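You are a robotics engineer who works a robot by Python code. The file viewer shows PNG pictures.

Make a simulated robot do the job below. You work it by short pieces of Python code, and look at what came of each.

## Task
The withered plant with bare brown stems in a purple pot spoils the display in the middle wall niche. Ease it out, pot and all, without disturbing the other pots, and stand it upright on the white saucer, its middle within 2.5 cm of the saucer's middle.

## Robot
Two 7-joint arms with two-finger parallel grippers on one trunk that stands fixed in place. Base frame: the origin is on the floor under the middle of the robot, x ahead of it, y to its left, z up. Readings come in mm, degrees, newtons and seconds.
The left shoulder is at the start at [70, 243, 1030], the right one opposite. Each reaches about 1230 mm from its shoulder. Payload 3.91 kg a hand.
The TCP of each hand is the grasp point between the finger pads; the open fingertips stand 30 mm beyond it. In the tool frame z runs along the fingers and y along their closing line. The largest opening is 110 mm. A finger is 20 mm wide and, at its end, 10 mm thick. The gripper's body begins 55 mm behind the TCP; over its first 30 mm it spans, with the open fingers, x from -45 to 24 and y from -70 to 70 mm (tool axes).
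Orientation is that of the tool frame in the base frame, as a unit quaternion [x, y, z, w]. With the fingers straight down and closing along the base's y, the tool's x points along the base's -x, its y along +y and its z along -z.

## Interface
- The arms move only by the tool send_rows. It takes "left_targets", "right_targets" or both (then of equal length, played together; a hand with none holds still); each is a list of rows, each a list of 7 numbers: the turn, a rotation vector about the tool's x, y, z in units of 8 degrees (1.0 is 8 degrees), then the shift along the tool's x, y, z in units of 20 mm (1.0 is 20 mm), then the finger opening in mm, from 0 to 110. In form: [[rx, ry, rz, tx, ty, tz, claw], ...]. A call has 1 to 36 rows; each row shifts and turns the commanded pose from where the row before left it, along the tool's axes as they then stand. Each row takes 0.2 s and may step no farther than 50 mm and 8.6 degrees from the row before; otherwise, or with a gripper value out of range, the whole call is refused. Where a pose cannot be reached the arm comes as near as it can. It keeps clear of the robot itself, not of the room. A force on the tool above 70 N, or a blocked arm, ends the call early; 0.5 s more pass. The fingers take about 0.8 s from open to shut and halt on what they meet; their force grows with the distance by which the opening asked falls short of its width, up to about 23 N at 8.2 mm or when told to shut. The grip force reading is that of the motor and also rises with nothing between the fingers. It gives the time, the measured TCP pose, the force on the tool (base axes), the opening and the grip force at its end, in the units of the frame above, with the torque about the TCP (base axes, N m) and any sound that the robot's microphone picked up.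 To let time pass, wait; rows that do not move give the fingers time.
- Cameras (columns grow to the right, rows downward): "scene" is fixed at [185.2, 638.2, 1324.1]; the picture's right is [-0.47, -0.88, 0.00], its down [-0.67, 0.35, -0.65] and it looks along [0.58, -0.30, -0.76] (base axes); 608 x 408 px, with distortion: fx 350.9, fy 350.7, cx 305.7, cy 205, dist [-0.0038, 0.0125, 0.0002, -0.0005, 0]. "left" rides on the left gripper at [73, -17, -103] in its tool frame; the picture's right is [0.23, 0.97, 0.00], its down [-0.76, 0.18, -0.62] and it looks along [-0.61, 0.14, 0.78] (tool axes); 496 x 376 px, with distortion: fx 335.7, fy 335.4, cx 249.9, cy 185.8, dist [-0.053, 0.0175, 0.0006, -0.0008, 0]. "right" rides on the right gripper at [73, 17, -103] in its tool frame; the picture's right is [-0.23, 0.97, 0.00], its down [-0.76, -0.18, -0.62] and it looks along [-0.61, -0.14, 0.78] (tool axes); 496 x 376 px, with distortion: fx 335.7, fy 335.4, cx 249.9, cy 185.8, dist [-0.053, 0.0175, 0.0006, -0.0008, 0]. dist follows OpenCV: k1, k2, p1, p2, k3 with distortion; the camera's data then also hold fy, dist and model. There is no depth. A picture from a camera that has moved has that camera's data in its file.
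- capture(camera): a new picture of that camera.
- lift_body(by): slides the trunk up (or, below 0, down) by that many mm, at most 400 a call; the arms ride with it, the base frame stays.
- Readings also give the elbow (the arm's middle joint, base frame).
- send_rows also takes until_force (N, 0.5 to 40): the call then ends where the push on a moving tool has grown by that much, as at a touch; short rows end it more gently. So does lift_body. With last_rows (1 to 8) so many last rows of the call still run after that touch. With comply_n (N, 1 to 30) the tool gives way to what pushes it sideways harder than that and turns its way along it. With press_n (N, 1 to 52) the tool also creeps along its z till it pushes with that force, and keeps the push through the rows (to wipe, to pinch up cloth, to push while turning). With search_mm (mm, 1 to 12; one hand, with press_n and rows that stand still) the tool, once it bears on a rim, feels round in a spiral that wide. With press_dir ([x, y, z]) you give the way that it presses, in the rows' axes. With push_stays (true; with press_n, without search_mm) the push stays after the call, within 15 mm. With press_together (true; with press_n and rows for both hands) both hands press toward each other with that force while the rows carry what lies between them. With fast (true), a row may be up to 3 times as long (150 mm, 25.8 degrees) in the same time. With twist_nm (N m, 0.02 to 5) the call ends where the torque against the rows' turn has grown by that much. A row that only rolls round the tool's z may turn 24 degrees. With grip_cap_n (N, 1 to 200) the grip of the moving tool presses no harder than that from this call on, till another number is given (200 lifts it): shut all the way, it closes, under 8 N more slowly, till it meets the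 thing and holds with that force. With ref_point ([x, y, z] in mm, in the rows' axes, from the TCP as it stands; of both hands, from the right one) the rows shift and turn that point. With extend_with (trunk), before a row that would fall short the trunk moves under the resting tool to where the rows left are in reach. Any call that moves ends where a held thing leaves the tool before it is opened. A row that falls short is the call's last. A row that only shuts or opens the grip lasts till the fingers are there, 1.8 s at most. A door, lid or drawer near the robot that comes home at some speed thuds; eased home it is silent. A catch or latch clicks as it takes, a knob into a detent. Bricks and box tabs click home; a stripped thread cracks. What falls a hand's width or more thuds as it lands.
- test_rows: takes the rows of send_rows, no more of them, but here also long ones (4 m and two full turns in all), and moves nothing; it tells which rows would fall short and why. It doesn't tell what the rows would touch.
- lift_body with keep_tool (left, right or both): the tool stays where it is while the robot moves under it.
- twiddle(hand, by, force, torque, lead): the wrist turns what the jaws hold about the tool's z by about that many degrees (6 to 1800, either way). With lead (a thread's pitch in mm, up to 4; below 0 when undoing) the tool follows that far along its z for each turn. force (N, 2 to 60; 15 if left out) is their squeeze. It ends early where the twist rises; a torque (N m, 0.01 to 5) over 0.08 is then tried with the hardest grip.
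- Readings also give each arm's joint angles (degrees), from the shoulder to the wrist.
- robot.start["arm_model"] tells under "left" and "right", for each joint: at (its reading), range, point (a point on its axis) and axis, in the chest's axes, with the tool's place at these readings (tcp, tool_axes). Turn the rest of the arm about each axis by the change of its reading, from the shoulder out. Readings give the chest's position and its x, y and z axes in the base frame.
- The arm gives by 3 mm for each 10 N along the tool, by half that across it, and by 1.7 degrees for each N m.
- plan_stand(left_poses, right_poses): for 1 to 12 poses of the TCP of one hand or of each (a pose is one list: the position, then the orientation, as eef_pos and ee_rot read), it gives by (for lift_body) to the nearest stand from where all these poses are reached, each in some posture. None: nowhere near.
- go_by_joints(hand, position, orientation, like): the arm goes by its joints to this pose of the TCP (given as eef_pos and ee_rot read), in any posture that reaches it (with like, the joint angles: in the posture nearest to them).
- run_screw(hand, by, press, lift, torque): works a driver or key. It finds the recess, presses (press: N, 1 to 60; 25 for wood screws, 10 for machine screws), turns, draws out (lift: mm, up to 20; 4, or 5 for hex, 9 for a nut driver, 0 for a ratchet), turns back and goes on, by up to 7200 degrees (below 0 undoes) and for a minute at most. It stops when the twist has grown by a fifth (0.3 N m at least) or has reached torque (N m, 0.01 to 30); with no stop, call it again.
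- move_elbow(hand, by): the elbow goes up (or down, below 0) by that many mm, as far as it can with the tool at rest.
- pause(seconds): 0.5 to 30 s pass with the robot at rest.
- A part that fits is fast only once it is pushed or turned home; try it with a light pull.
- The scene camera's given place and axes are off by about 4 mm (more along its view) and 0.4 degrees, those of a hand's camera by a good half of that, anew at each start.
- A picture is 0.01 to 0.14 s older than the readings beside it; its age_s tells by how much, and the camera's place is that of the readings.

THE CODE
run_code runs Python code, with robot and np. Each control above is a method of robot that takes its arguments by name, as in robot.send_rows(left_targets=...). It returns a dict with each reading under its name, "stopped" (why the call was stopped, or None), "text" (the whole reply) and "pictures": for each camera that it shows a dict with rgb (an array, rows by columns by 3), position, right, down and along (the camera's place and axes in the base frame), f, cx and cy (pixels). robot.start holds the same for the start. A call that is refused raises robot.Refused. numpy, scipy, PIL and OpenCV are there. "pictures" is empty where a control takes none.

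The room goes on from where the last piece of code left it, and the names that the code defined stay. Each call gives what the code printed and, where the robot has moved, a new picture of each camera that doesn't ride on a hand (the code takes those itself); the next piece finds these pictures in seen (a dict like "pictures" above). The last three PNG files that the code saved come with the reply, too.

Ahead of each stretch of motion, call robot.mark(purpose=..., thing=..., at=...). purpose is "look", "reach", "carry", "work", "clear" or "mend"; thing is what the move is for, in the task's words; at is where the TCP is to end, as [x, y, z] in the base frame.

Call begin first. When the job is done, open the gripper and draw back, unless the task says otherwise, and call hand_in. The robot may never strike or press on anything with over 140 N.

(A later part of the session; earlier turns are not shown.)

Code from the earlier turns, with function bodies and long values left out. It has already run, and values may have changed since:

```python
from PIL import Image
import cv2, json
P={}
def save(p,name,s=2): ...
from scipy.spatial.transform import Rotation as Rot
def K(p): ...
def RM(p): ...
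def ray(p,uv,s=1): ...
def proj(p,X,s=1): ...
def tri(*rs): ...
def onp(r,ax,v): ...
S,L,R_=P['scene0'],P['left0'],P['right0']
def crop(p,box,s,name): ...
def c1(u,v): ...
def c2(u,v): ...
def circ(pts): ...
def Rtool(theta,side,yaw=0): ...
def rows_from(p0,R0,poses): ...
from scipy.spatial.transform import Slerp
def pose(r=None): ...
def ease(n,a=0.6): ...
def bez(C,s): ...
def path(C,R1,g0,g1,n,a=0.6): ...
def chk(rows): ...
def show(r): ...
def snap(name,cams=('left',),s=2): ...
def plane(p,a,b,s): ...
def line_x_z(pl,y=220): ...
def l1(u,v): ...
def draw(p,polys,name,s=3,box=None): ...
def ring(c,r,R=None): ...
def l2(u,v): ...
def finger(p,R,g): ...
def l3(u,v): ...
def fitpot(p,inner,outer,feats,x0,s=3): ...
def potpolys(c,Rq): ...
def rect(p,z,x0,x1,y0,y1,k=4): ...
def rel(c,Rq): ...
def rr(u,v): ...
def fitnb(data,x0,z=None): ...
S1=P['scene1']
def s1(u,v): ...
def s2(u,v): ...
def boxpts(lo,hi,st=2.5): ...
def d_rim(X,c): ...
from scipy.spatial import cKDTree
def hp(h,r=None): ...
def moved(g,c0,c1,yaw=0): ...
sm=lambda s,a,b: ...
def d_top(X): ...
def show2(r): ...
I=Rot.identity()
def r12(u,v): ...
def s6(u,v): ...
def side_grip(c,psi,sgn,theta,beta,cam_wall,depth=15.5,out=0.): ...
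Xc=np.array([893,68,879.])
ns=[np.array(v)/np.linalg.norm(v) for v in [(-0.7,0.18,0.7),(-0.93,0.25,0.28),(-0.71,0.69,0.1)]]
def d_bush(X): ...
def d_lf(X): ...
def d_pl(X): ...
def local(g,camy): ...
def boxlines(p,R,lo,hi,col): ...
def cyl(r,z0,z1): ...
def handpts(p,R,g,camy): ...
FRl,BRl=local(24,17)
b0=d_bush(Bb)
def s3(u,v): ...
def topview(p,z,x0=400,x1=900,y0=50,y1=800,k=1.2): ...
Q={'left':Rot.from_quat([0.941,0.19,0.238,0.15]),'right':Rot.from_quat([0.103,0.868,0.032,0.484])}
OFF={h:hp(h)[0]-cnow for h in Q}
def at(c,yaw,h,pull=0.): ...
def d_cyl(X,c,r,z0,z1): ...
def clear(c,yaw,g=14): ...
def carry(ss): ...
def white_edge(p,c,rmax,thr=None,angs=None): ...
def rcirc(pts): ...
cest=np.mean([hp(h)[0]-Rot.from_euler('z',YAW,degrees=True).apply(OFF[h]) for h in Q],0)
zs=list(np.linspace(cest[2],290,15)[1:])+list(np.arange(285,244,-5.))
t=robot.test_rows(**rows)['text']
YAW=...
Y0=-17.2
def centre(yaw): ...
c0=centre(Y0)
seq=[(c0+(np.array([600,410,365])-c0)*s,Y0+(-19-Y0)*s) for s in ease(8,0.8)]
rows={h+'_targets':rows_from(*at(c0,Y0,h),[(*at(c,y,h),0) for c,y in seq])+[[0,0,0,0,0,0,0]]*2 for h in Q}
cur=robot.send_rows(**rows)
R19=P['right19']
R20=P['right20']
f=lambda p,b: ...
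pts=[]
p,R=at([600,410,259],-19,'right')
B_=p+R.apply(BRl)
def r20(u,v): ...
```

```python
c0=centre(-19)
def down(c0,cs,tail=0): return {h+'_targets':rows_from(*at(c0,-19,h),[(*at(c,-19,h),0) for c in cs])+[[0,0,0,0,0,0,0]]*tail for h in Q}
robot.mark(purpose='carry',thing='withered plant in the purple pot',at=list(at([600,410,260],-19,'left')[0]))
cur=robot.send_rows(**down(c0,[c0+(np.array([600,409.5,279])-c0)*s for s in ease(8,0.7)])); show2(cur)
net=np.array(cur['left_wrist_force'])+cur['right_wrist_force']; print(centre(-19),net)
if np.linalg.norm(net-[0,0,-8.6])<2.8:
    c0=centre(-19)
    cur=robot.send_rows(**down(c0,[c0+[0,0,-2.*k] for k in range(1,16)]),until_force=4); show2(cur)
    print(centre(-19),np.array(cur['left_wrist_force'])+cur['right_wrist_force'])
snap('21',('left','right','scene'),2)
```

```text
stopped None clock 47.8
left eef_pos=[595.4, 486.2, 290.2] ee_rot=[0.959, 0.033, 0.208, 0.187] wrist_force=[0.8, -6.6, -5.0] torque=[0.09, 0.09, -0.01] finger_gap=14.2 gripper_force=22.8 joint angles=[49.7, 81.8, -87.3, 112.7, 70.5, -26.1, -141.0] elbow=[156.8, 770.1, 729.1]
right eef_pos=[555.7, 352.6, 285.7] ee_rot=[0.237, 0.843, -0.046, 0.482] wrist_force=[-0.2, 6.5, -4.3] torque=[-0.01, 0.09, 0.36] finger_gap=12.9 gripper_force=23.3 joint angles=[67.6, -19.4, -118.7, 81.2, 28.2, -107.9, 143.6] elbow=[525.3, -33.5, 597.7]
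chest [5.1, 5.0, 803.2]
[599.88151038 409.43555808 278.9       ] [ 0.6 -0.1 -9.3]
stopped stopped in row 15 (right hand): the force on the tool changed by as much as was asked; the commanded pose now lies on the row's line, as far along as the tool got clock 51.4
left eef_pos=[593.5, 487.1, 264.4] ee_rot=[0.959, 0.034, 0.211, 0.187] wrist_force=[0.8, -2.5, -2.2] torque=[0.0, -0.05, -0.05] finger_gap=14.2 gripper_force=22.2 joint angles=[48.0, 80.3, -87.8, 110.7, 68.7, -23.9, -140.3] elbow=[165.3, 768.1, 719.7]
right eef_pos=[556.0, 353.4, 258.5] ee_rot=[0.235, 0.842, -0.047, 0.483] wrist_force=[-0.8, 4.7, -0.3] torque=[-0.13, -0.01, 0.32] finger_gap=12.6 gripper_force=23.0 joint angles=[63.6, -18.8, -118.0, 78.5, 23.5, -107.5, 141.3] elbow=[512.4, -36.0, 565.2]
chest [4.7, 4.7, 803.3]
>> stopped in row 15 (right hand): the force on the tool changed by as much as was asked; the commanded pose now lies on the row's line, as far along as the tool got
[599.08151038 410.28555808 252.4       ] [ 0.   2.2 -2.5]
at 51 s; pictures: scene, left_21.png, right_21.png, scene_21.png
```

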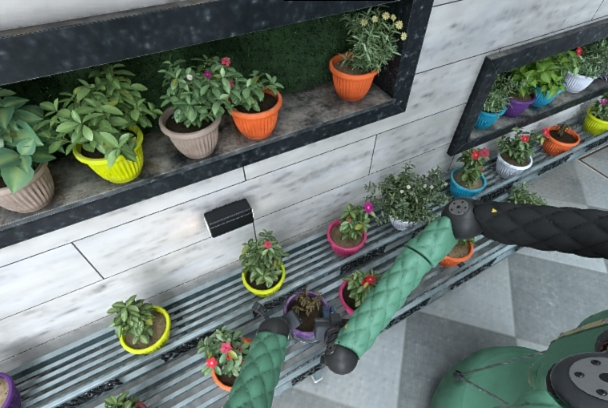

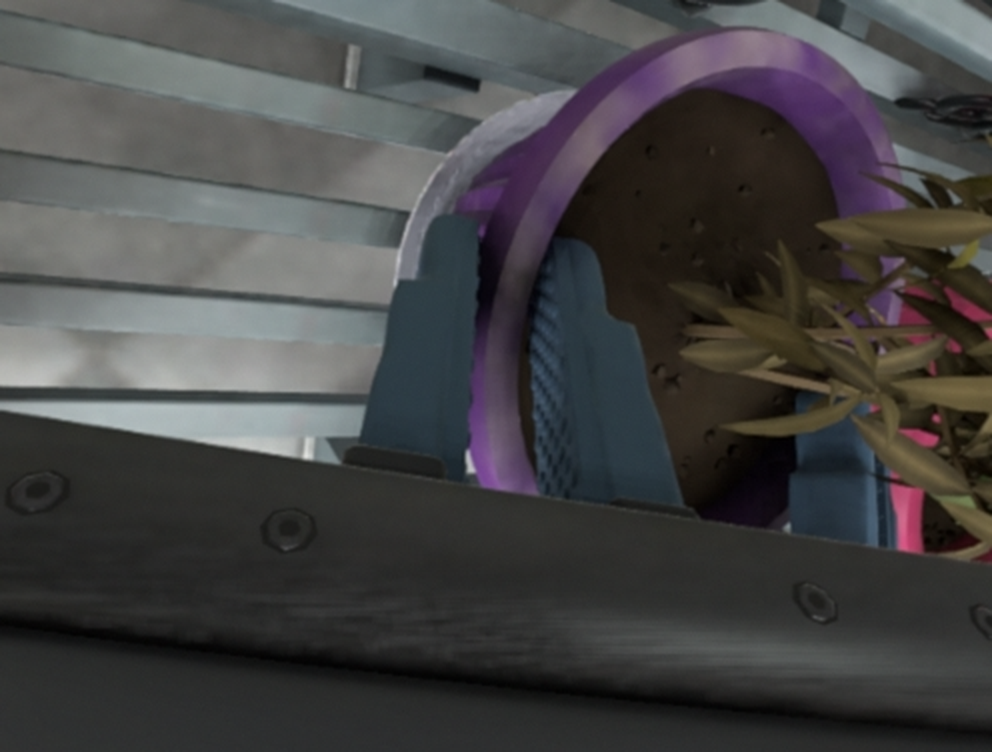

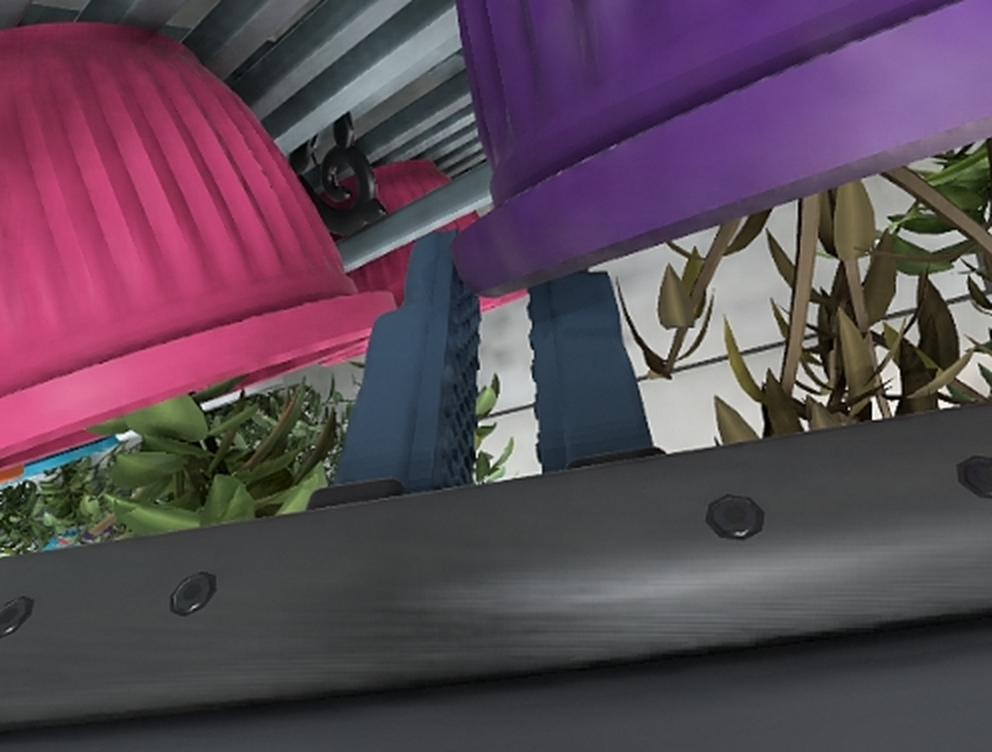

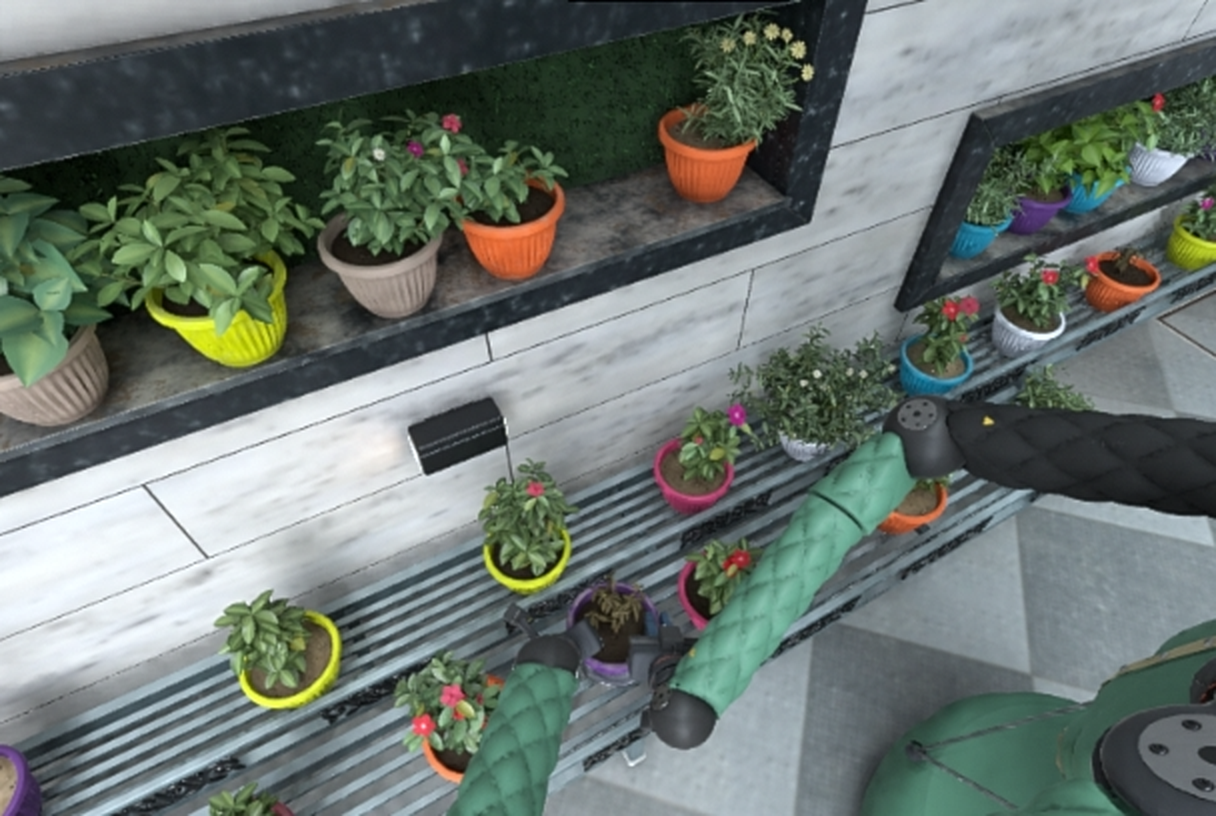

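```python
pl,Rl=hp('left');pr,Rr=hp('right')
Rl=at(c0,-19,'left')[1];Rr=at(c0,-19,'right')[1]
uL=-Rl.apply([0,0,1])
robot.mark(purpose='clear',thing='withered plant in the purple pot',at=list(pl+uL*30+[0,0,30]))
cur=robot.send_rows(left_targets=rows_from(pl,Rl,[(pl+[0,0,-1.2],Rl,0)])+[[0,0,0,0,0,0,25]],right_targets=rows_from(pr,Rr,[(pr+[0,0,-0.5],Rr,0)])+[[0,0,0,0,0,0,25]]); show2(cur)
snap('22',('left','right'),2)
if all(np.linalg.norm(cur[h+'_wrist_force'])<2.5 for h in Q):
    pl,Rl=hp('left');pr,Rr=hp('right'); ss=ease(6,0.6)
    rowsL=rows_from(pl,Rl,[(bez([pl,pl+uL*30,pl+uL*30+[0,0,32]],s),Rl,25) for s in ss])
    rowsR=rows_from(pr,Rr,[(bez([pr,pr+[-1,-3,30],pr+[-8,-2,58]],s),Rr,25) for s in ss])
    cur=robot.send_rows(left_targets=rowsL,right_targets=rowsR); show2(cur)
    snap('23',('left',),2)
    if all(np.linalg.norm(cur[h+'_wrist_force'])<2.5 for h in Q):
        robot.mark(purpose='clear',thing='withered plant in the purple pot',at=list(hp('left')[0]+[0,0,230]))
        cur=robot.lift_body(by=230); show2(cur)
        snap('24',('left','scene'),2)
```

```text
stopped None clock 52.7
left eef_pos=[594.3, 488.4, 263.9] ee_rot=[0.959, 0.035, 0.21, 0.189] wrist_force=[-0.8, 0.2, -0.4] torque=[0.03, -0.01, 0.01] finger_gap=25.2 gripper_force=0.0 joint angles=[48.0, 80.3, -87.8, 110.5, 69.3, -23.7, -140.8] elbow=[165.3, 768.1, 719.7]
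right eef_pos=[558.2, 351.1, 258.7] ee_rot=[0.244, 0.839, -0.048, 0.483] wrist_force=[0.8, 0.9, 0.1] torque=[0.02, -0.01, -0.03] finger_gap=24.9 gripper_force=0.0 joint angles=[63.3, -18.6, -117.7, 78.2, 23.5, -107.8, 141.8] elbow=[515.0, -39.4, 566.0]
chest [4.6, 4.6, 803.4]
stopped None clock 54.3
left eef_pos=[580.8, 496.6, 319.5] ee_rot=[0.959, 0.035, 0.21, 0.189] wrist_force=[0.7, 1.5, -0.6] torque=[-0.04, 0.01, 0.01] finger_gap=25.2 gripper_force=0.0 joint angles=[49.7, 85.1, -85.9, 115.4, 73.1, -26.7, -143.0] elbow=[135.4, 779.7, 753.5]
right eef_pos=[550.5, 349.0, 315.5] ee_rot=[0.243, 0.84, -0.047, 0.482] wrist_force=[-0.6, 0.0, -0.1] torque=[-0.02, 0.03, 0.02] finger_gap=24.9 gripper_force=0.0 joint angles=[66.4, -17.5, -114.3, 84.3, 24.9, -112.3, 140.9] elbow=[526.0, -48.8, 589.0]
chest [5.1, 4.9, 802.9]
stopped None clock 57.6
left eef_pos=[582.5, 497.3, 550.1] ee_rot=[0.959, 0.035, 0.21, 0.189] wrist_force=[0.4, 0.0, 0.7] torque=[0.0, -0.01, 0.01] finger_gap=25.2 gripper_force=0.1 joint angles=[49.3, 85.1, -85.7, 115.5, 72.9, -26.6, -142.9] elbow=[134.5, 777.4, 984.5]
right eef_pos=[550.3, 350.0, 546.6] ee_rot=[0.243, 0.839, -0.048, 0.484] wrist_force=[-1.6, 0.5, 0.0] torque=[0.03, 0.0, 0.01] finger_gap=24.9 gripper_force=0.0 joint angles=[66.6, -17.6, -114.7, 84.5, 25.3, -112.3, 141.3] elbow=[527.6, -47.9, 820.8]
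chest [6.5, 7.1, 1034.0]
at 58 s; pictures: scene, left_23.png, left_24.png, scene_24.png
```

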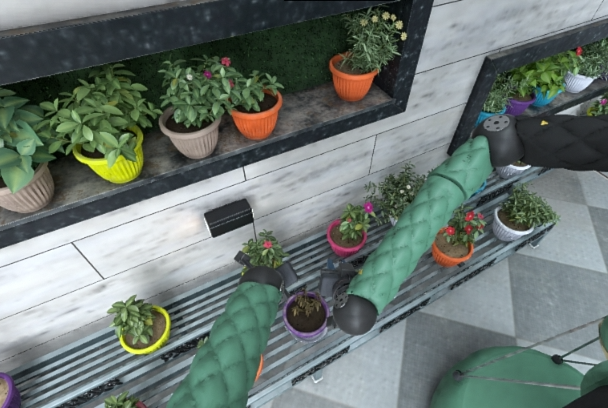

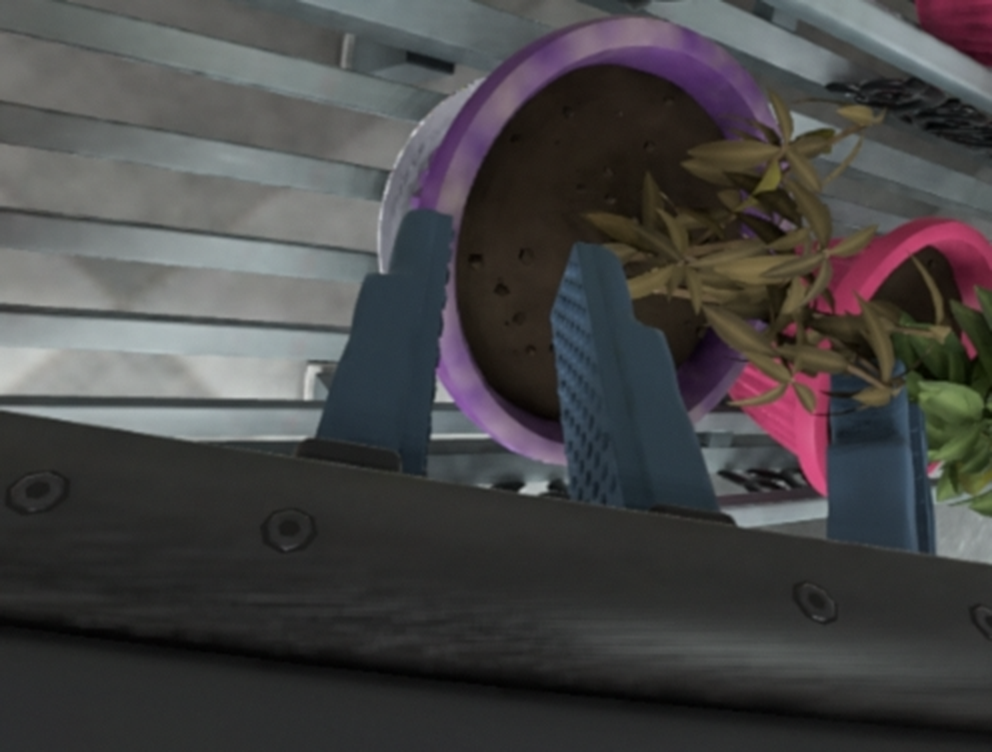

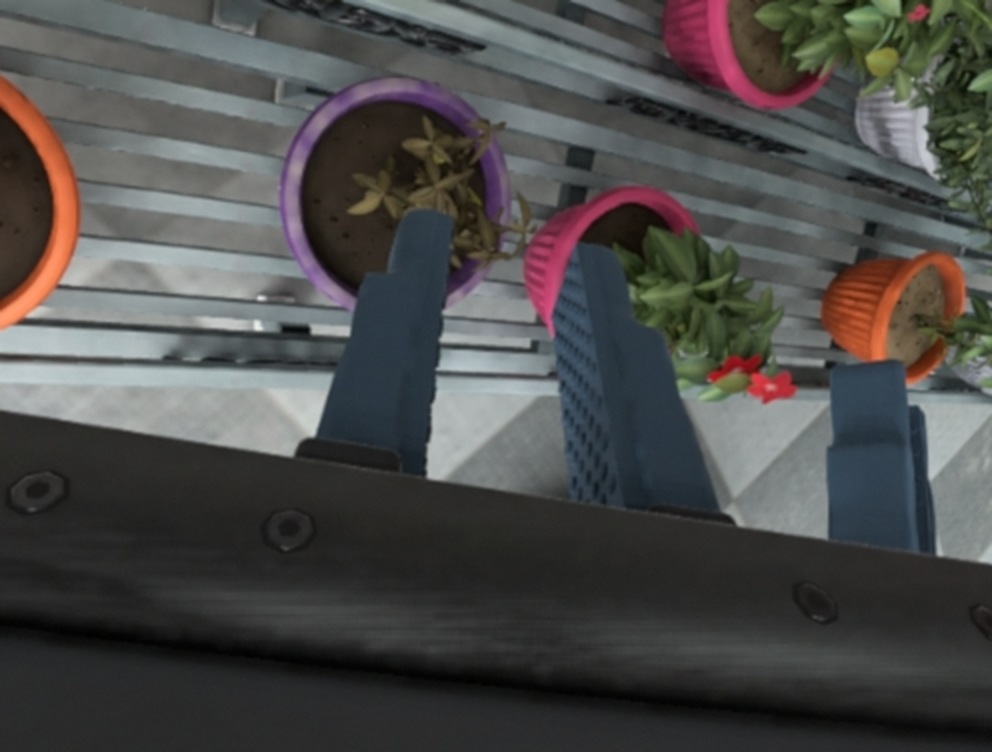

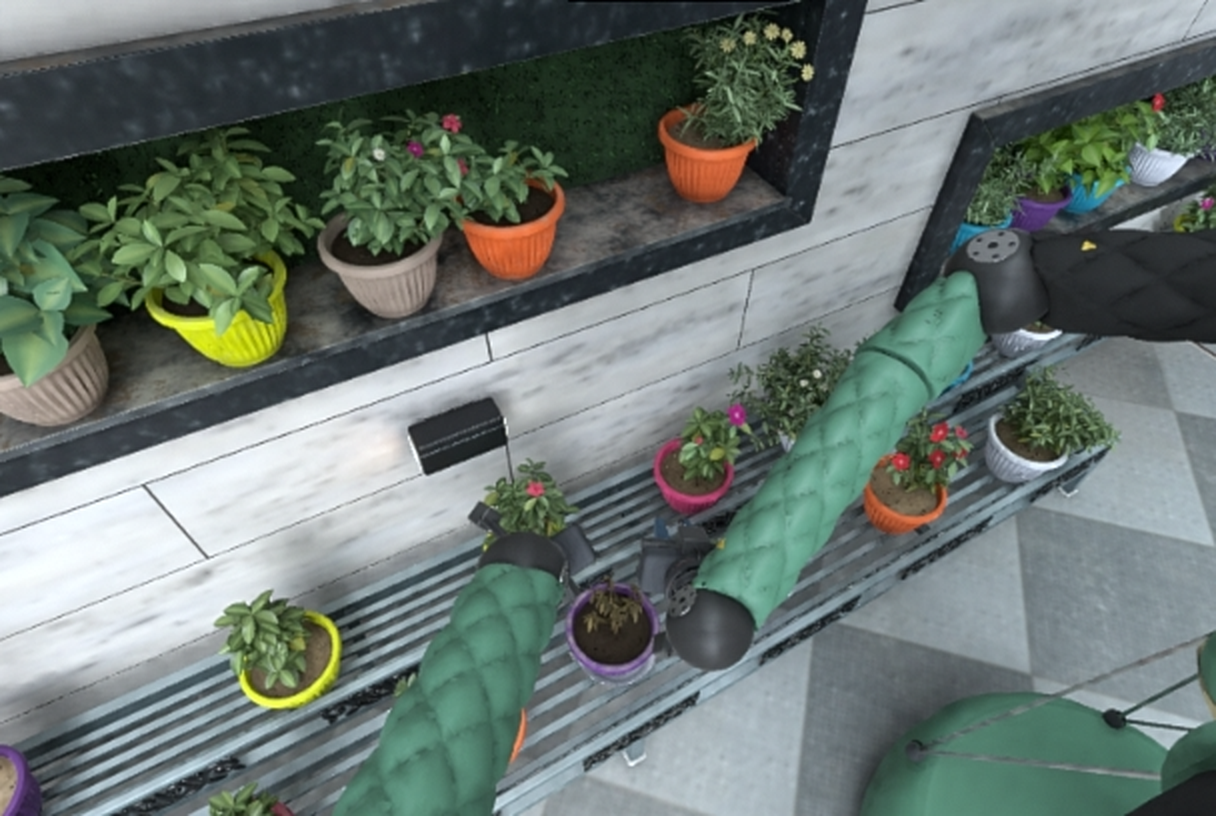

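```python
L23=P['left23'];L24=P['left24'];S24=P['scene24']
o24=[(279,205),(290,150),(325,103),(390,77),(450,90),(510,190),(290,255),(325,297),(470,290)]
i23=[(455,270),(465,205),(495,140),(545,88),(615,64),(670,72),(720,110),(465,335),(500,397),(545,432)]
for z in (248,253,258): print(z,circ([onp(ray(L24,q,2),2,z) for q in o24]),circ([onp(ray(L23,q,2),2,z) for q in i23]))
s23=[(378,250),(383,200),(400,155),(430,112),(470,83)]
print('saucer edge distance from (597.5,408.5):',[np.linalg.norm(onp(ray(L23,q,2),2,177)[:2]-[597.5,408.5]).round(1) for q in s23])
f=lambda p:cv2.resize(p['rgb'][0:115,320:420],None,fx=9,fy=9,interpolation=cv2.INTER_CUBIC)
Image.fromarray(np.hstack([f(S),f(S24)])).save('c1.png')
def omask(p):
    im=cv2.resize(p['rgb'][45:115,320:395],None,fx=8,fy=8,interpolation=cv2.INTER_CUBIC).astype(float); return (im[...,0]-im[...,2]>60)&(im[...,0]>1.45*im[...,1])
def opos(p):
    m=omask(p); ys,xs=np.nonzero(m); b=ys.max(); xb=xs[ys>b-4].mean(); l=xs.min(); yl=ys[xs<l+3].mean()
    g=lambda u,v,z:onp(ray(p,(u+320*8,v+45*8),8),2,z)[:2]
    return g(xb,b,700),g(l,yl,800)
print(opos(S),opos(S24))
d=np.abs(cv2.GaussianBlur(S24['rgb'].astype(np.float32),(0,0),1)-cv2.GaussianBlur(S1['rgb'].astype(np.float32),(0,0),1)).max(2)
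d2=np.abs(cv2.GaussianBlur(S24['rgb'].astype(np.float32),(0,0),1)-cv2.GaussianBlur(S['rgb'].astype(np.float32),(0,0),1)).max(2)
Image.fromarray(np.clip(np.minimum(d,d2)*4,0,255).astype(np.uint8)).resize((1216,816)).save('c2.png')
```

```text
248 (array([598.9, 413.5,  75.2]), np.float64(1.3)) (array([596.4, 413.2,  62.5]), np.float64(1.1))
253 (array([599. , 415.3,  74.2]), np.float64(1.2)) (array([596.7, 417.1,  60.8]), np.float64(1.0))
258 (array([599.1, 417.1,  73.3]), np.float64(1.3)) (array([596.9, 421.1,  59.1]), np.float64(1.0))
saucer edge distance from (597.5,408.5): [np.float64(68.8), np.float64(68.2), np.float64(67.6), np.float64(67.6), np.float64(67.1)]
(array([941. ,  67.5]), array([1014. ,  117.1])) (array([980. ,  53.1]), array([1045.2,  104.9]))
at 58 s; pictures: c1.png, c2.png
```

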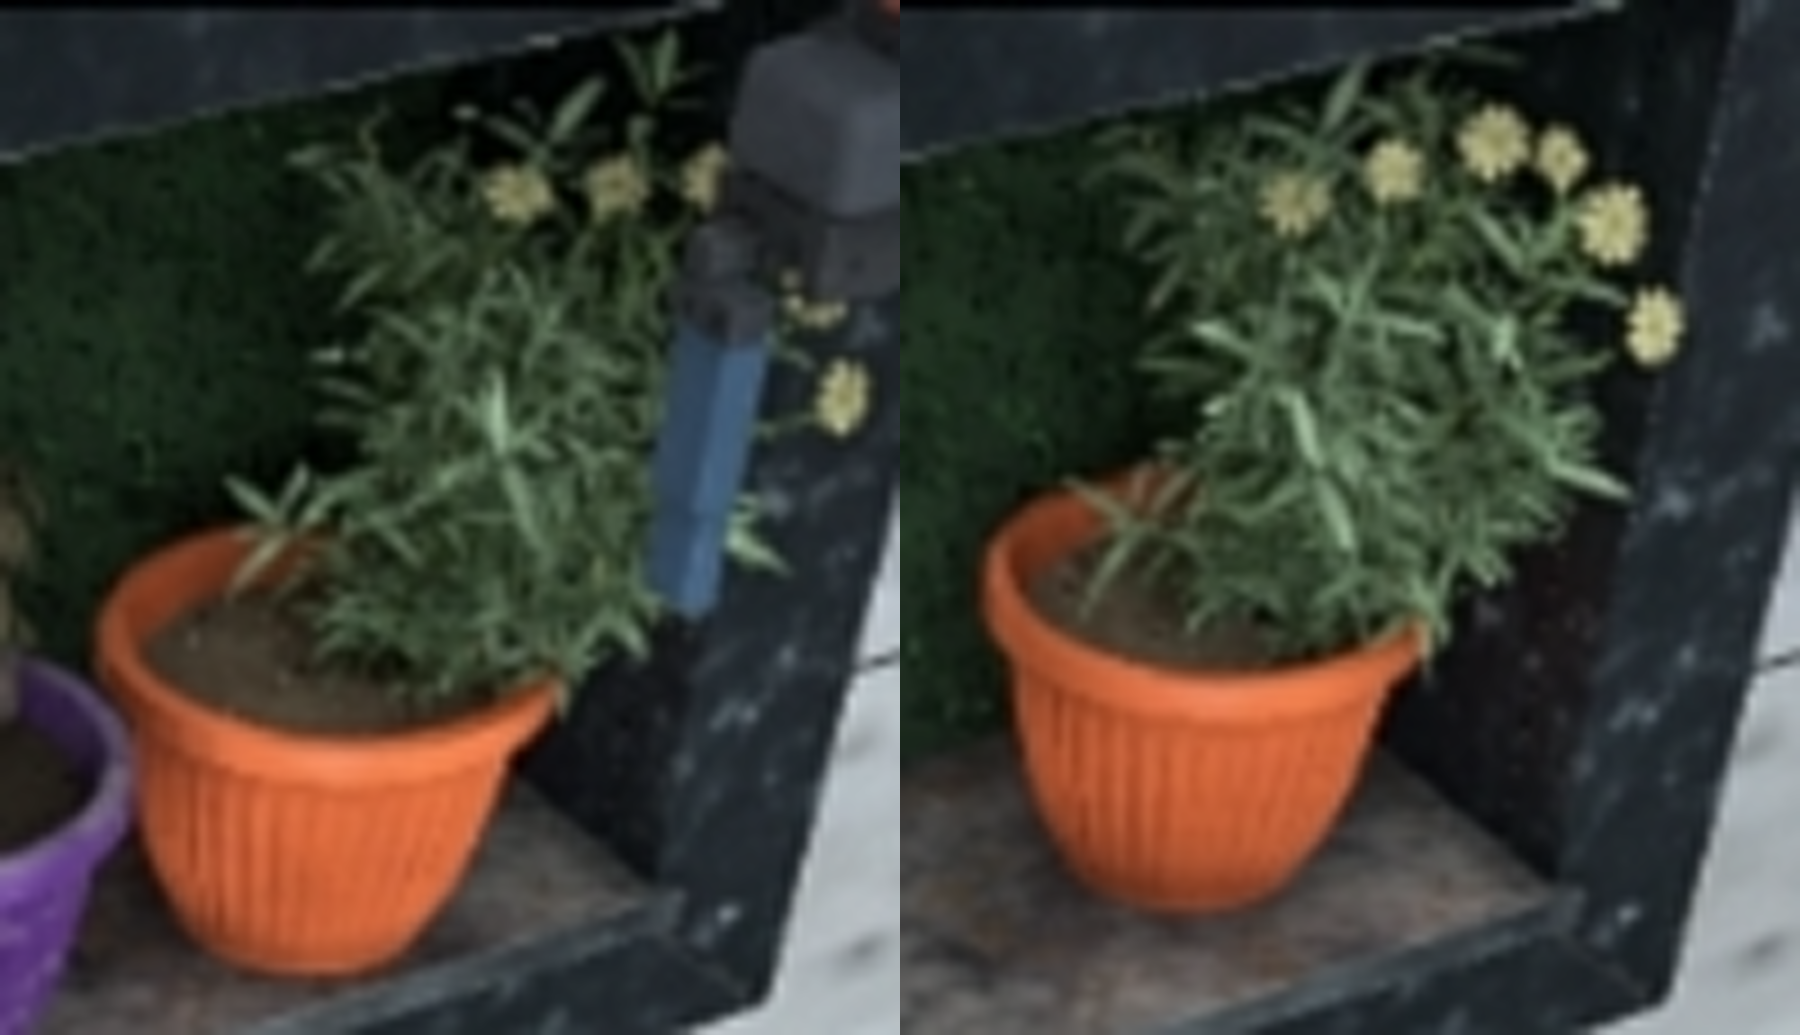

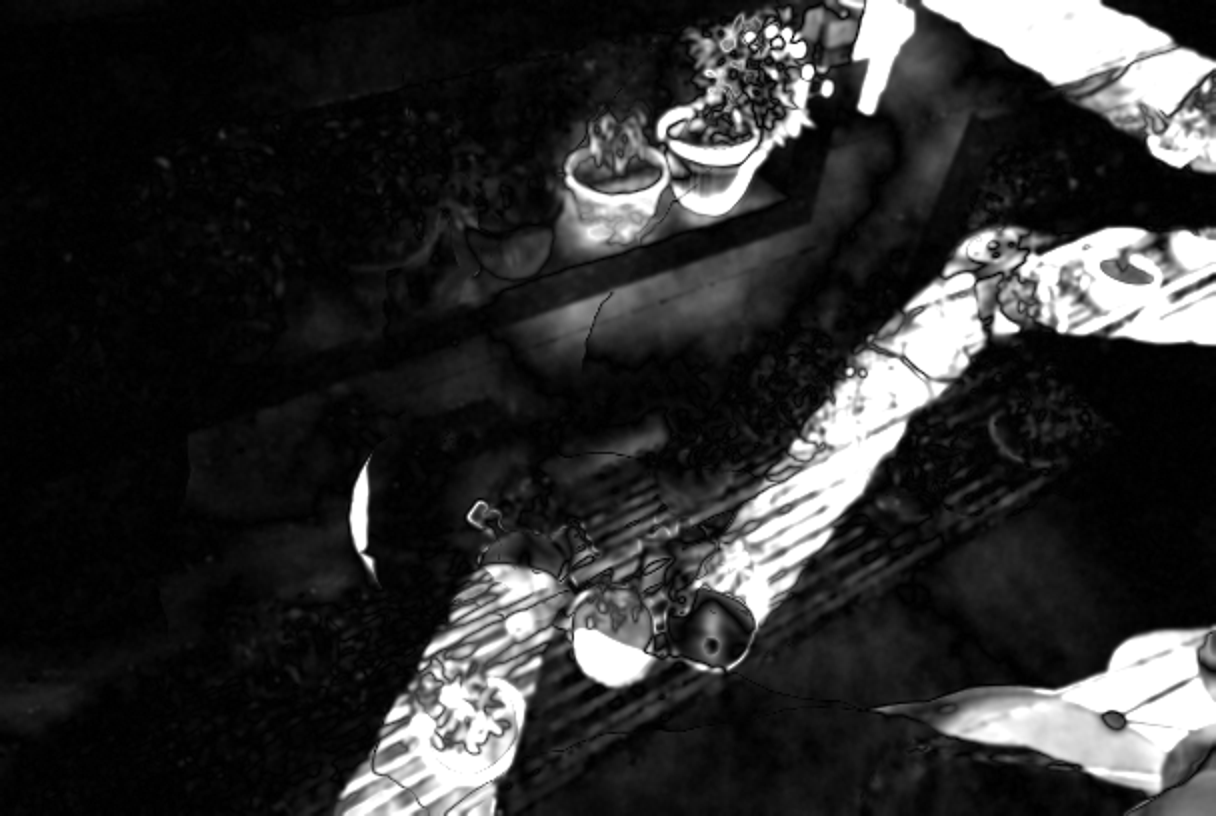

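```python
co=np.array([1006,42,802.])
GO=side_grip(co,62,1,50,15,True,depth=9.5,out=0)
uO=-GO[1].apply([0,0,1]); preO=GO[0]+uO*28+[-8,0,10]
print(GO[0].round(),preO.round(),uO.round(2))
pl,Rl=hp('left');pr,Rr=hp('right')
n=24; ss=ease(n,0.8)
sl=Slerp([0,1],Rot.concatenate([Rl,GO[1]]));sr=Slerp([0,1],Rot.concatenate([Rr,Rot.from_euler('y',-15,degrees=True)*Rot.from_quat([0,1,0,0])]))
CL=[pl,[590,490,700],[640,300,860],[780,140,860],preO]
CR=[pr,[545,200,620],[560,-60,760],[600,-220,820]]
PL=[(bez(CL,s),sl(float(sm(s,0.05,0.85))),25+7*s) for s in ss]
PR=[(bez(CR,s),sr(min(1,s)),25+85*min(1,s)) for s in ss]
for a,b in list(zip(PL,PR))[3::2]+[((GO[0],GO[1],30),PR[-1])]:
    Fa,Ba,Wa=handpts(*a,-17);Fb,Bb,Wb=handpts(*b,17); X=np.vstack([Fa,Ba])
    print(a[0].round(),b[0].round(),'mut',cKDTree(Ba).query(Bb)[0].min().round(),np.linalg.norm(Wa-Wb).round(),'bush',(d_bush(Ba)-b0).min().round(),(d_bush(Fa)-b0).round(),'Lfol',d_lf(X).round(),'top',d_top(X).round(),'W',Wa.round())
rowsL=rows_from(pl,Rl,PL);rowsR=rows_from(pr,Rr,PR);chk(rowsL);chk(rowsR)
extra=rows_from(preO,GO[1],[(GO[0],GO[1],20),(GO[0]+[-50,0,0],Rot.from_euler('z',14,degrees=True)*GO[1],20)])
print(robot.test_rows(left_targets=rowsL+extra,right_targets=rowsR+[[0,0,0,0,0,0,110]]*2)['text'])
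```

```text
[963. 113. 806.] [939. 128. 834.] [-0.58  0.53  0.62]
Traceback (most recent call last):
  File "code51", line 15, in <module>
    print(a[0].round(),b[0].round(),'mut',cKDTree(Ba).query(Bb)[0].min().round(),np.linalg.norm(Wa-Wb).round(),'bush',(d_bush(Ba)-b0).min().round(),(d_bush(Fa)-b0).round(),'Lfol',d_lf(X).round(),'top',d_top(X).round(),'W',Wa.round())
                                                                                                                       ~~~~~~^^^^
  File "code32", line 19, in d_bush
    m=(X[:,2]>800); ds.append(np.linalg.norm(X[m][:,:2]-[960,15],axis=1).min()-85); return np.array(ds)
                              ~~~~~~~~~~~~~~~~~~~~~~~~~~~~~~~~~~~~~~~~~~~~~~^^
ValueError: zero-size array to reduction operation minimum which has no identity
at 58 s; pictures: none, as the robot has not moved
```

```python
def d_bush(X): return np.array([np.linalg.norm(X-(Xc-80*v),axis=1).min()-80 for v in ns]+[d_cyl(X,(960,15),85,800,990)])
for a,b in list(zip(PL,PR))[3::2]+[((GO[0],GO[1],30),PR[-1])]:
    Fa,Ba,Wa=handpts(*a,-17);Fb,Bb,Wb=handpts(*b,17); X=np.vstack([Fa,Ba])
    print(a[0].round(),b[0].round(),'mut',cKDTree(Ba).query(Bb)[0].min().round(),np.linalg.norm(Wa-Wb).round(),'bush',(d_bush(Ba)-b0).min().round(),(d_bush(Fa)-b0).round(),'Lfol',d_lf(X).round(),'top',d_top(X).round(),'W',Wa.round())
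rowsL=rows_from(pl,Rl,PL);rowsR=rows_from(pr,Rr,PR);chk(rowsL);chk(rowsR)
extra=rows_from(preO,GO[1],[(GO[0],GO[1],20),(GO[0]+[-50,0,0],Rot.from_euler('z',14,degrees=True)*GO[1],20)])
print(robot.test_rows(left_targets=rowsL+extra,right_targets=rowsR+[[0,0,0,0,0,0,110]]*2)['text'])
```

```text
[588. 486. 606.] [549. 306. 569.] mut 69.0 236.0 bush 484.0 [499. 536. 555. 536.] Lfol 390.0 top 388.0 W [508. 552. 765.]
[596. 463. 654.] [549. 262. 590.] mut 97.0 267.0 bush 452.0 [459. 496. 515. 496.] Lfol 363.0 top 354.0 W [516. 532. 811.]
[613. 424. 707.] [551. 206. 619.] mut 125.0 299.0 bush 408.0 [404. 438. 456. 441.] Lfol 332.0 top 317.0 W [530. 499. 860.]
[640. 370. 757.] [553. 140. 652.] mut 153.0 326.0 bush 355.0 [335. 368. 383. 373.] Lfol 298.0 top 276.0 W [551. 454. 904.]
[678. 309. 799.] [558.  69. 688.] mut 179.0 349.0 bush 295.0 [259. 290. 303. 298.] Lfol 264.0 top 234.0 W [582. 400. 936.]
[725. 249. 827.] [565.  -3. 724.] mut 206.0 374.0 bush 232.0 [182. 210. 223. 222.] Lfol 229.0 top 189.0 W [623. 345. 955.]
[779. 198. 841.] [573. -70. 756.] mut 238.0 403.0 bush 172.0 [109. 135. 147. 148.] Lfol 193.0 top 144.0 W [671. 297. 963.]
[833. 161. 845.] [ 581. -128.  782.] mut 276.0 440.0 bush 118.0 [46. 70. 85. 85.] Lfol 162.0 top 103.0 W [723. 262. 963.]
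[882. 140. 842.] [ 590. -173.  801.] mut 315.0 478.0 bush 75.0 [-2. 21. 41. 37.] Lfol 141.0 top 72.0 W [772. 241. 960.]
[919. 130. 837.] [ 596. -204.  814.] mut 348.0 512.0 bush 46.0 [-31.  -7.  21.  15.] Lfol 130.0 top 52.0 W [809. 231. 955.]
[939. 128. 834.] [ 600. -220.  820.] mut 368.0 531.0 bush 31.0 [-35. -16.  19.  15.] Lfol 124.0 top 48.0 W [830. 229. 952.]
[963. 113. 806.] [ 600. -220.  820.] mut 374.0 535.0 bush -8.0 [-37. -17.  21.  15.] Lfol 122.0 top 67.0 W [854. 214. 924.]
max step 41.8 max turn 3.98
max step 40.6 max turn 3.08
every row is in reach
at 58 s; pictures: scene
```

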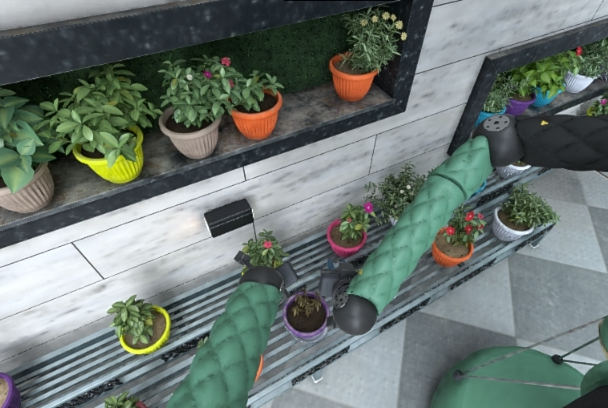

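```python
safe=np.array([893,172,848.])
CL=[pl,[590,490,700],[640,320,860],[770,190,865],safe]
PL=[(bez(CL,s),sl(float(sm(s,0.05,0.9))),25+7*s) for s in ss]
m=[]
for a,b in zip(PL,PR):
    Fa,Ba,Wa=handpts(*a,-17); X=np.vstack([Fa,Ba]); m.append([d_bush(X).min(),d_lf(X),d_top(X),X[:,1].max() if X[:,0].max()>880 else 0])
m=np.array(m);print(m.min(0).round(),m[-4:].round())
rowsL=rows_from(pl,Rl,PL);chk(rowsL)
t=robot.test_rows(left_targets=rowsL,right_targets=rowsR)['text'];print(t)
if t.strip()=='every row is in reach' and m[:,0].min()>15 and m[:,1].min()>108:
    robot.mark(purpose='mend',thing='orange pot in the niche',at=list(safe))
    cur=robot.send_rows(left_targets=rowsL,right_targets=rowsR); show2(cur)
    snap('25',('left','scene'),3)
```

```text
[ 14. 114.  61.   0.] [[ 35. 131.  76. 323.]
 [ 25. 123.  68. 320.]
 [ 18. 117.  63. 318.]
 [ 14. 114.  61. 317.]]
max step 38.4 max turn 3.76
every row is in reach
at 58 s; pictures: scene
```

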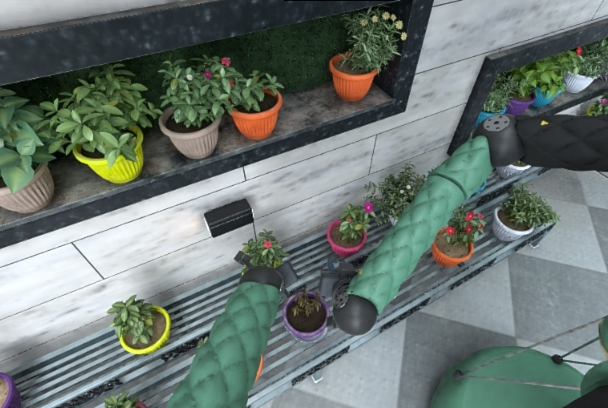

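```python
robot.mark(purpose='mend',thing='orange pot in the niche',at=list(safe))
cur=robot.send_rows(left_targets=rowsL,right_targets=rowsR); show2(cur)
snap('25',('left','scene'),3)
```

```text
stopped None clock 63.5
left eef_pos=[890.5, 168.7, 846.4] ee_rot=[0.86, 0.27, 0.217, 0.376] wrist_force=[-0.2, 0.7, -0.1] torque=[0.03, -0.05, 0.01] finger_gap=31.7 gripper_force=0.0 joint angles=[70.1, 49.5, -69.9, 103.1, 69.5, -46.2, -91.5] elbow=[429.9, 628.4, 915.8]
right eef_pos=[599.1, -220.3, 821.6] ee_rot=[0.001, 0.991, -0.004, 0.131] wrist_force=[-0.3, -0.3, 0.0] torque=[0.0, -0.01, 0.03] finger_gap=108.8 gripper_force=0.1 joint angles=[94.1, 59.5, -97.8, 134.7, 73.2, -82.0, 76.8] elbow=[375.2, -689.6, 1047.1]
chest [8.9, -1.4, 1032.8]
at 64 s; pictures: scene, left_25.png, scene_25.png
```

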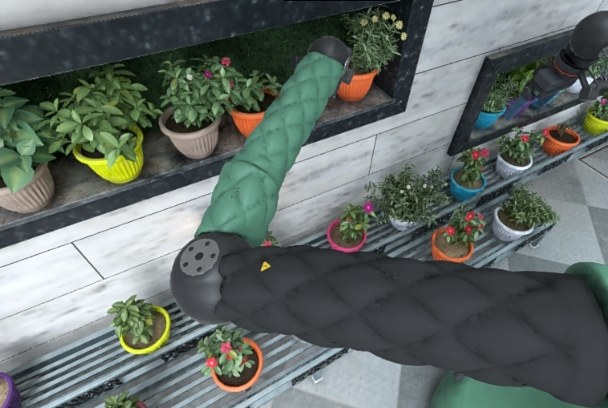

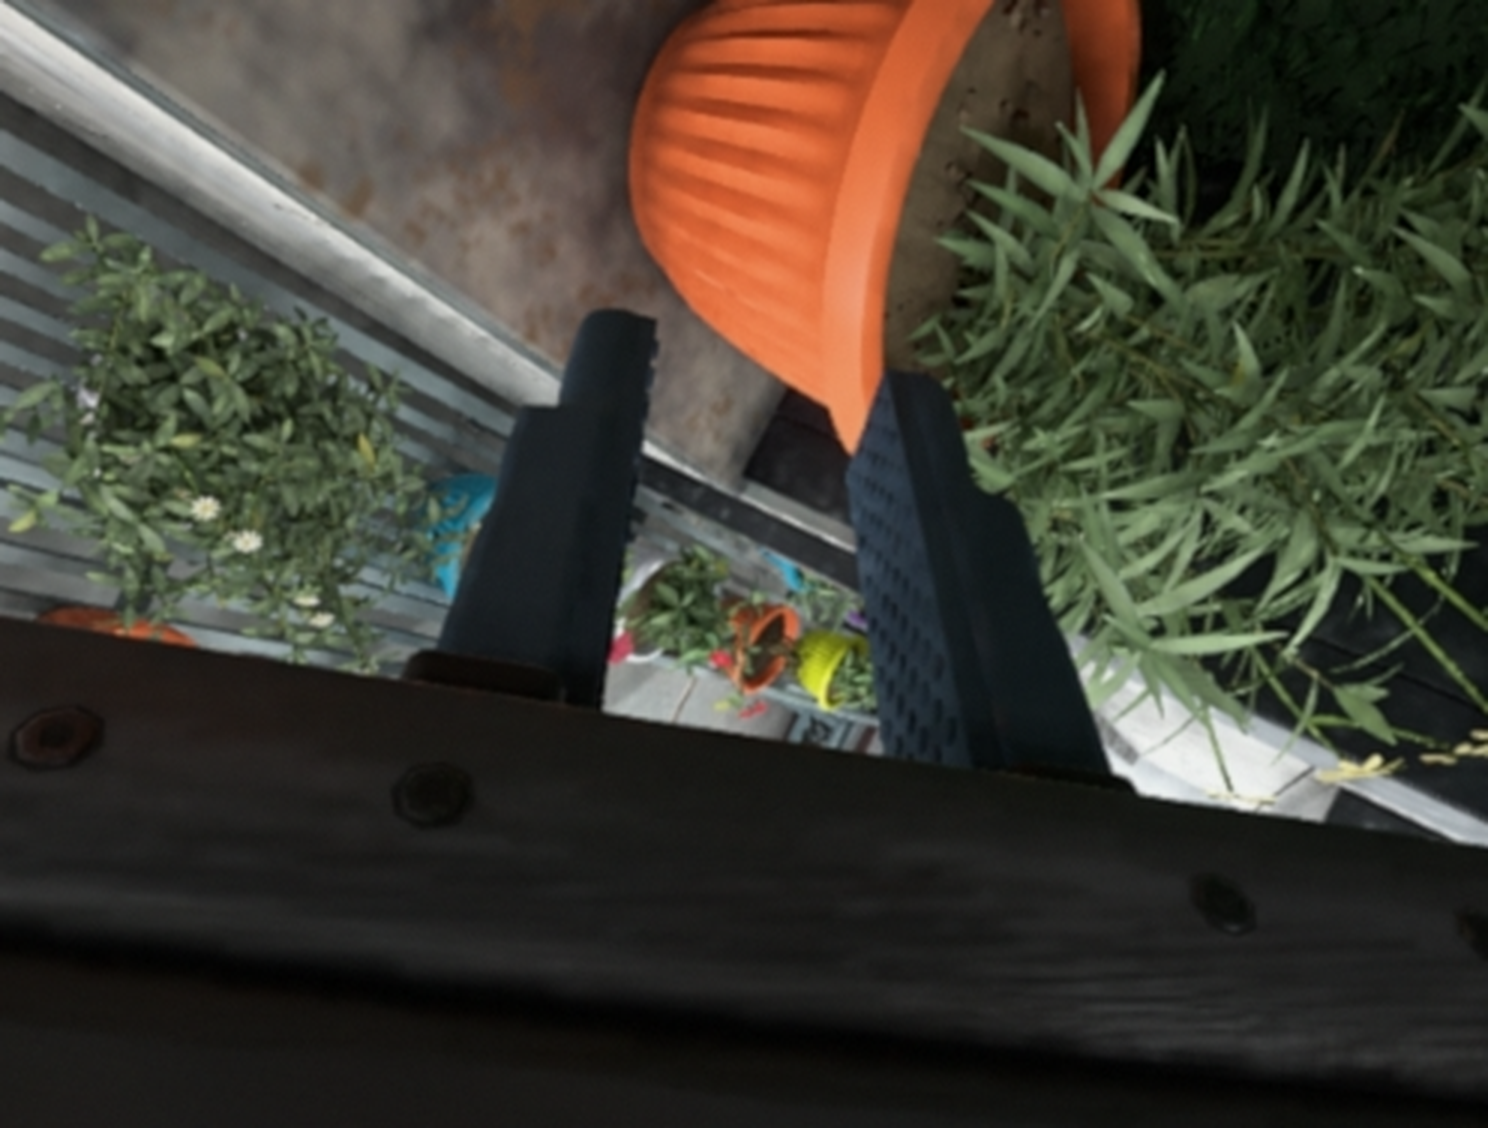

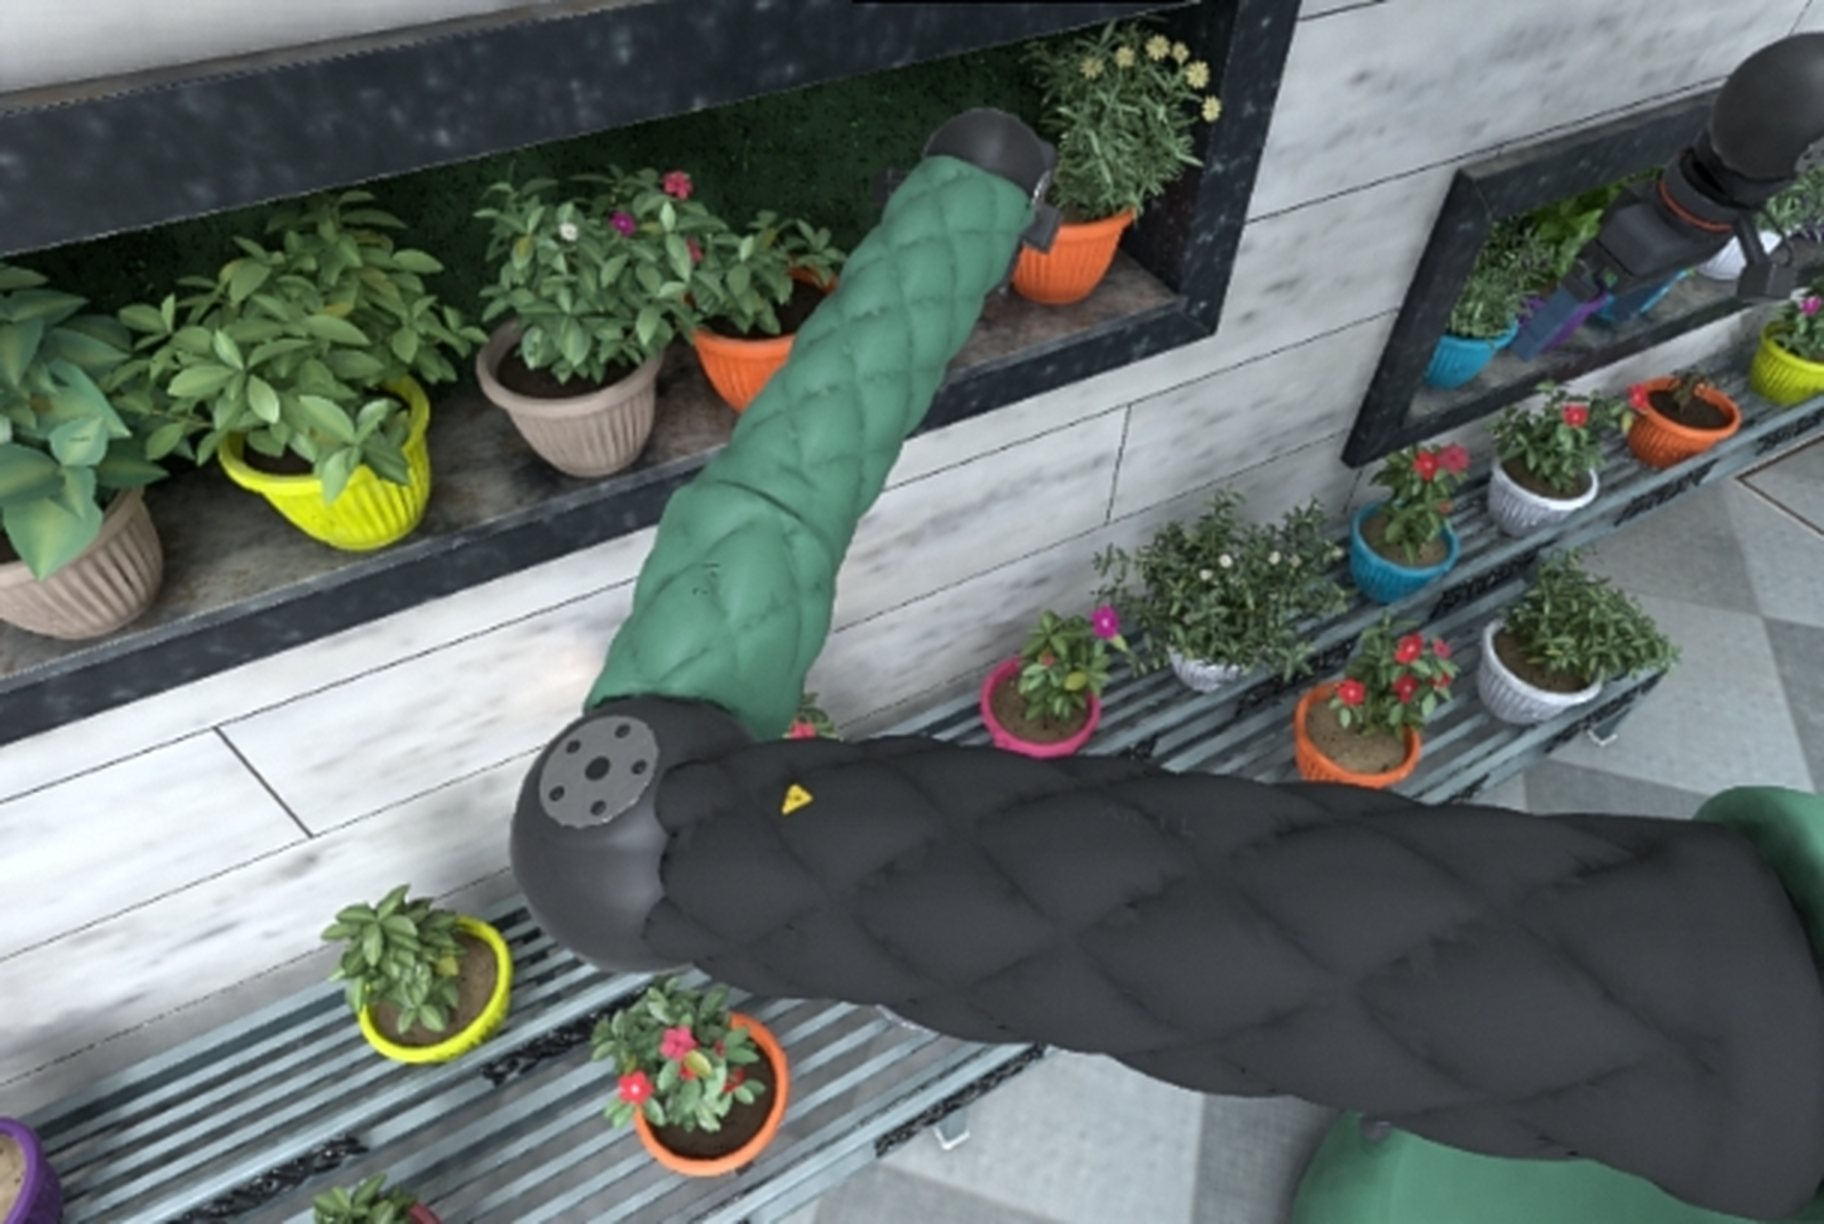

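```python
L25=P['left25']
def l25(u,v): return ray(L25,(u,v),3)
oi=[(884,360),(887,270),(905,190),(935,105),(965,40),(992,2),(1128,5),(1128,70)]
oo=[(1141,10),(1140,60),(866,400),(862,300),(875,200),(900,115),(950,5)]
for z in (798,802,806): print(z,circ([onp(l25(*q),2,z) for q in oi]),circ([onp(l25(*q),2,z) for q in oo]))
s9=lambda u,v:ray(S24,(u-900+320*9,v),9)
print('sprig',tri(l25(1090,195),s9(1140,520)),tri(l25(962,127),s9(1085,615)),tri(l25(1163,73),s9(1068,482)))
draw(L25,potpolys(np.array([1007,42,802.]),I),'c1.png',3)
```

```text
798 (array([1009.2,   30.9,   68.7]), np.float64(0.9)) (array([1010.2,   35.4,   76.6]), np.float64(0.9))
802 (array([1004.7,   39.8,   66.2]), np.float64(0.8)) (array([1005.6,   44.1,   73.9]), np.float64(0.8))
806 (array([1000.2,   48.7,   63.7]), np.float64(0.8)) (array([1001.1,   52.8,   71.2]), np.float64(0.7))
sprig (array([997.2,  77.3, 834.5]), [3.6, 3.6]) (array([991.9, 100. , 810.9]), [3.2, 3.2]) (array([1020.2,   90.3,  840.8]), [3.0, 3.0])
at 64 s; pictures: c1.png
```

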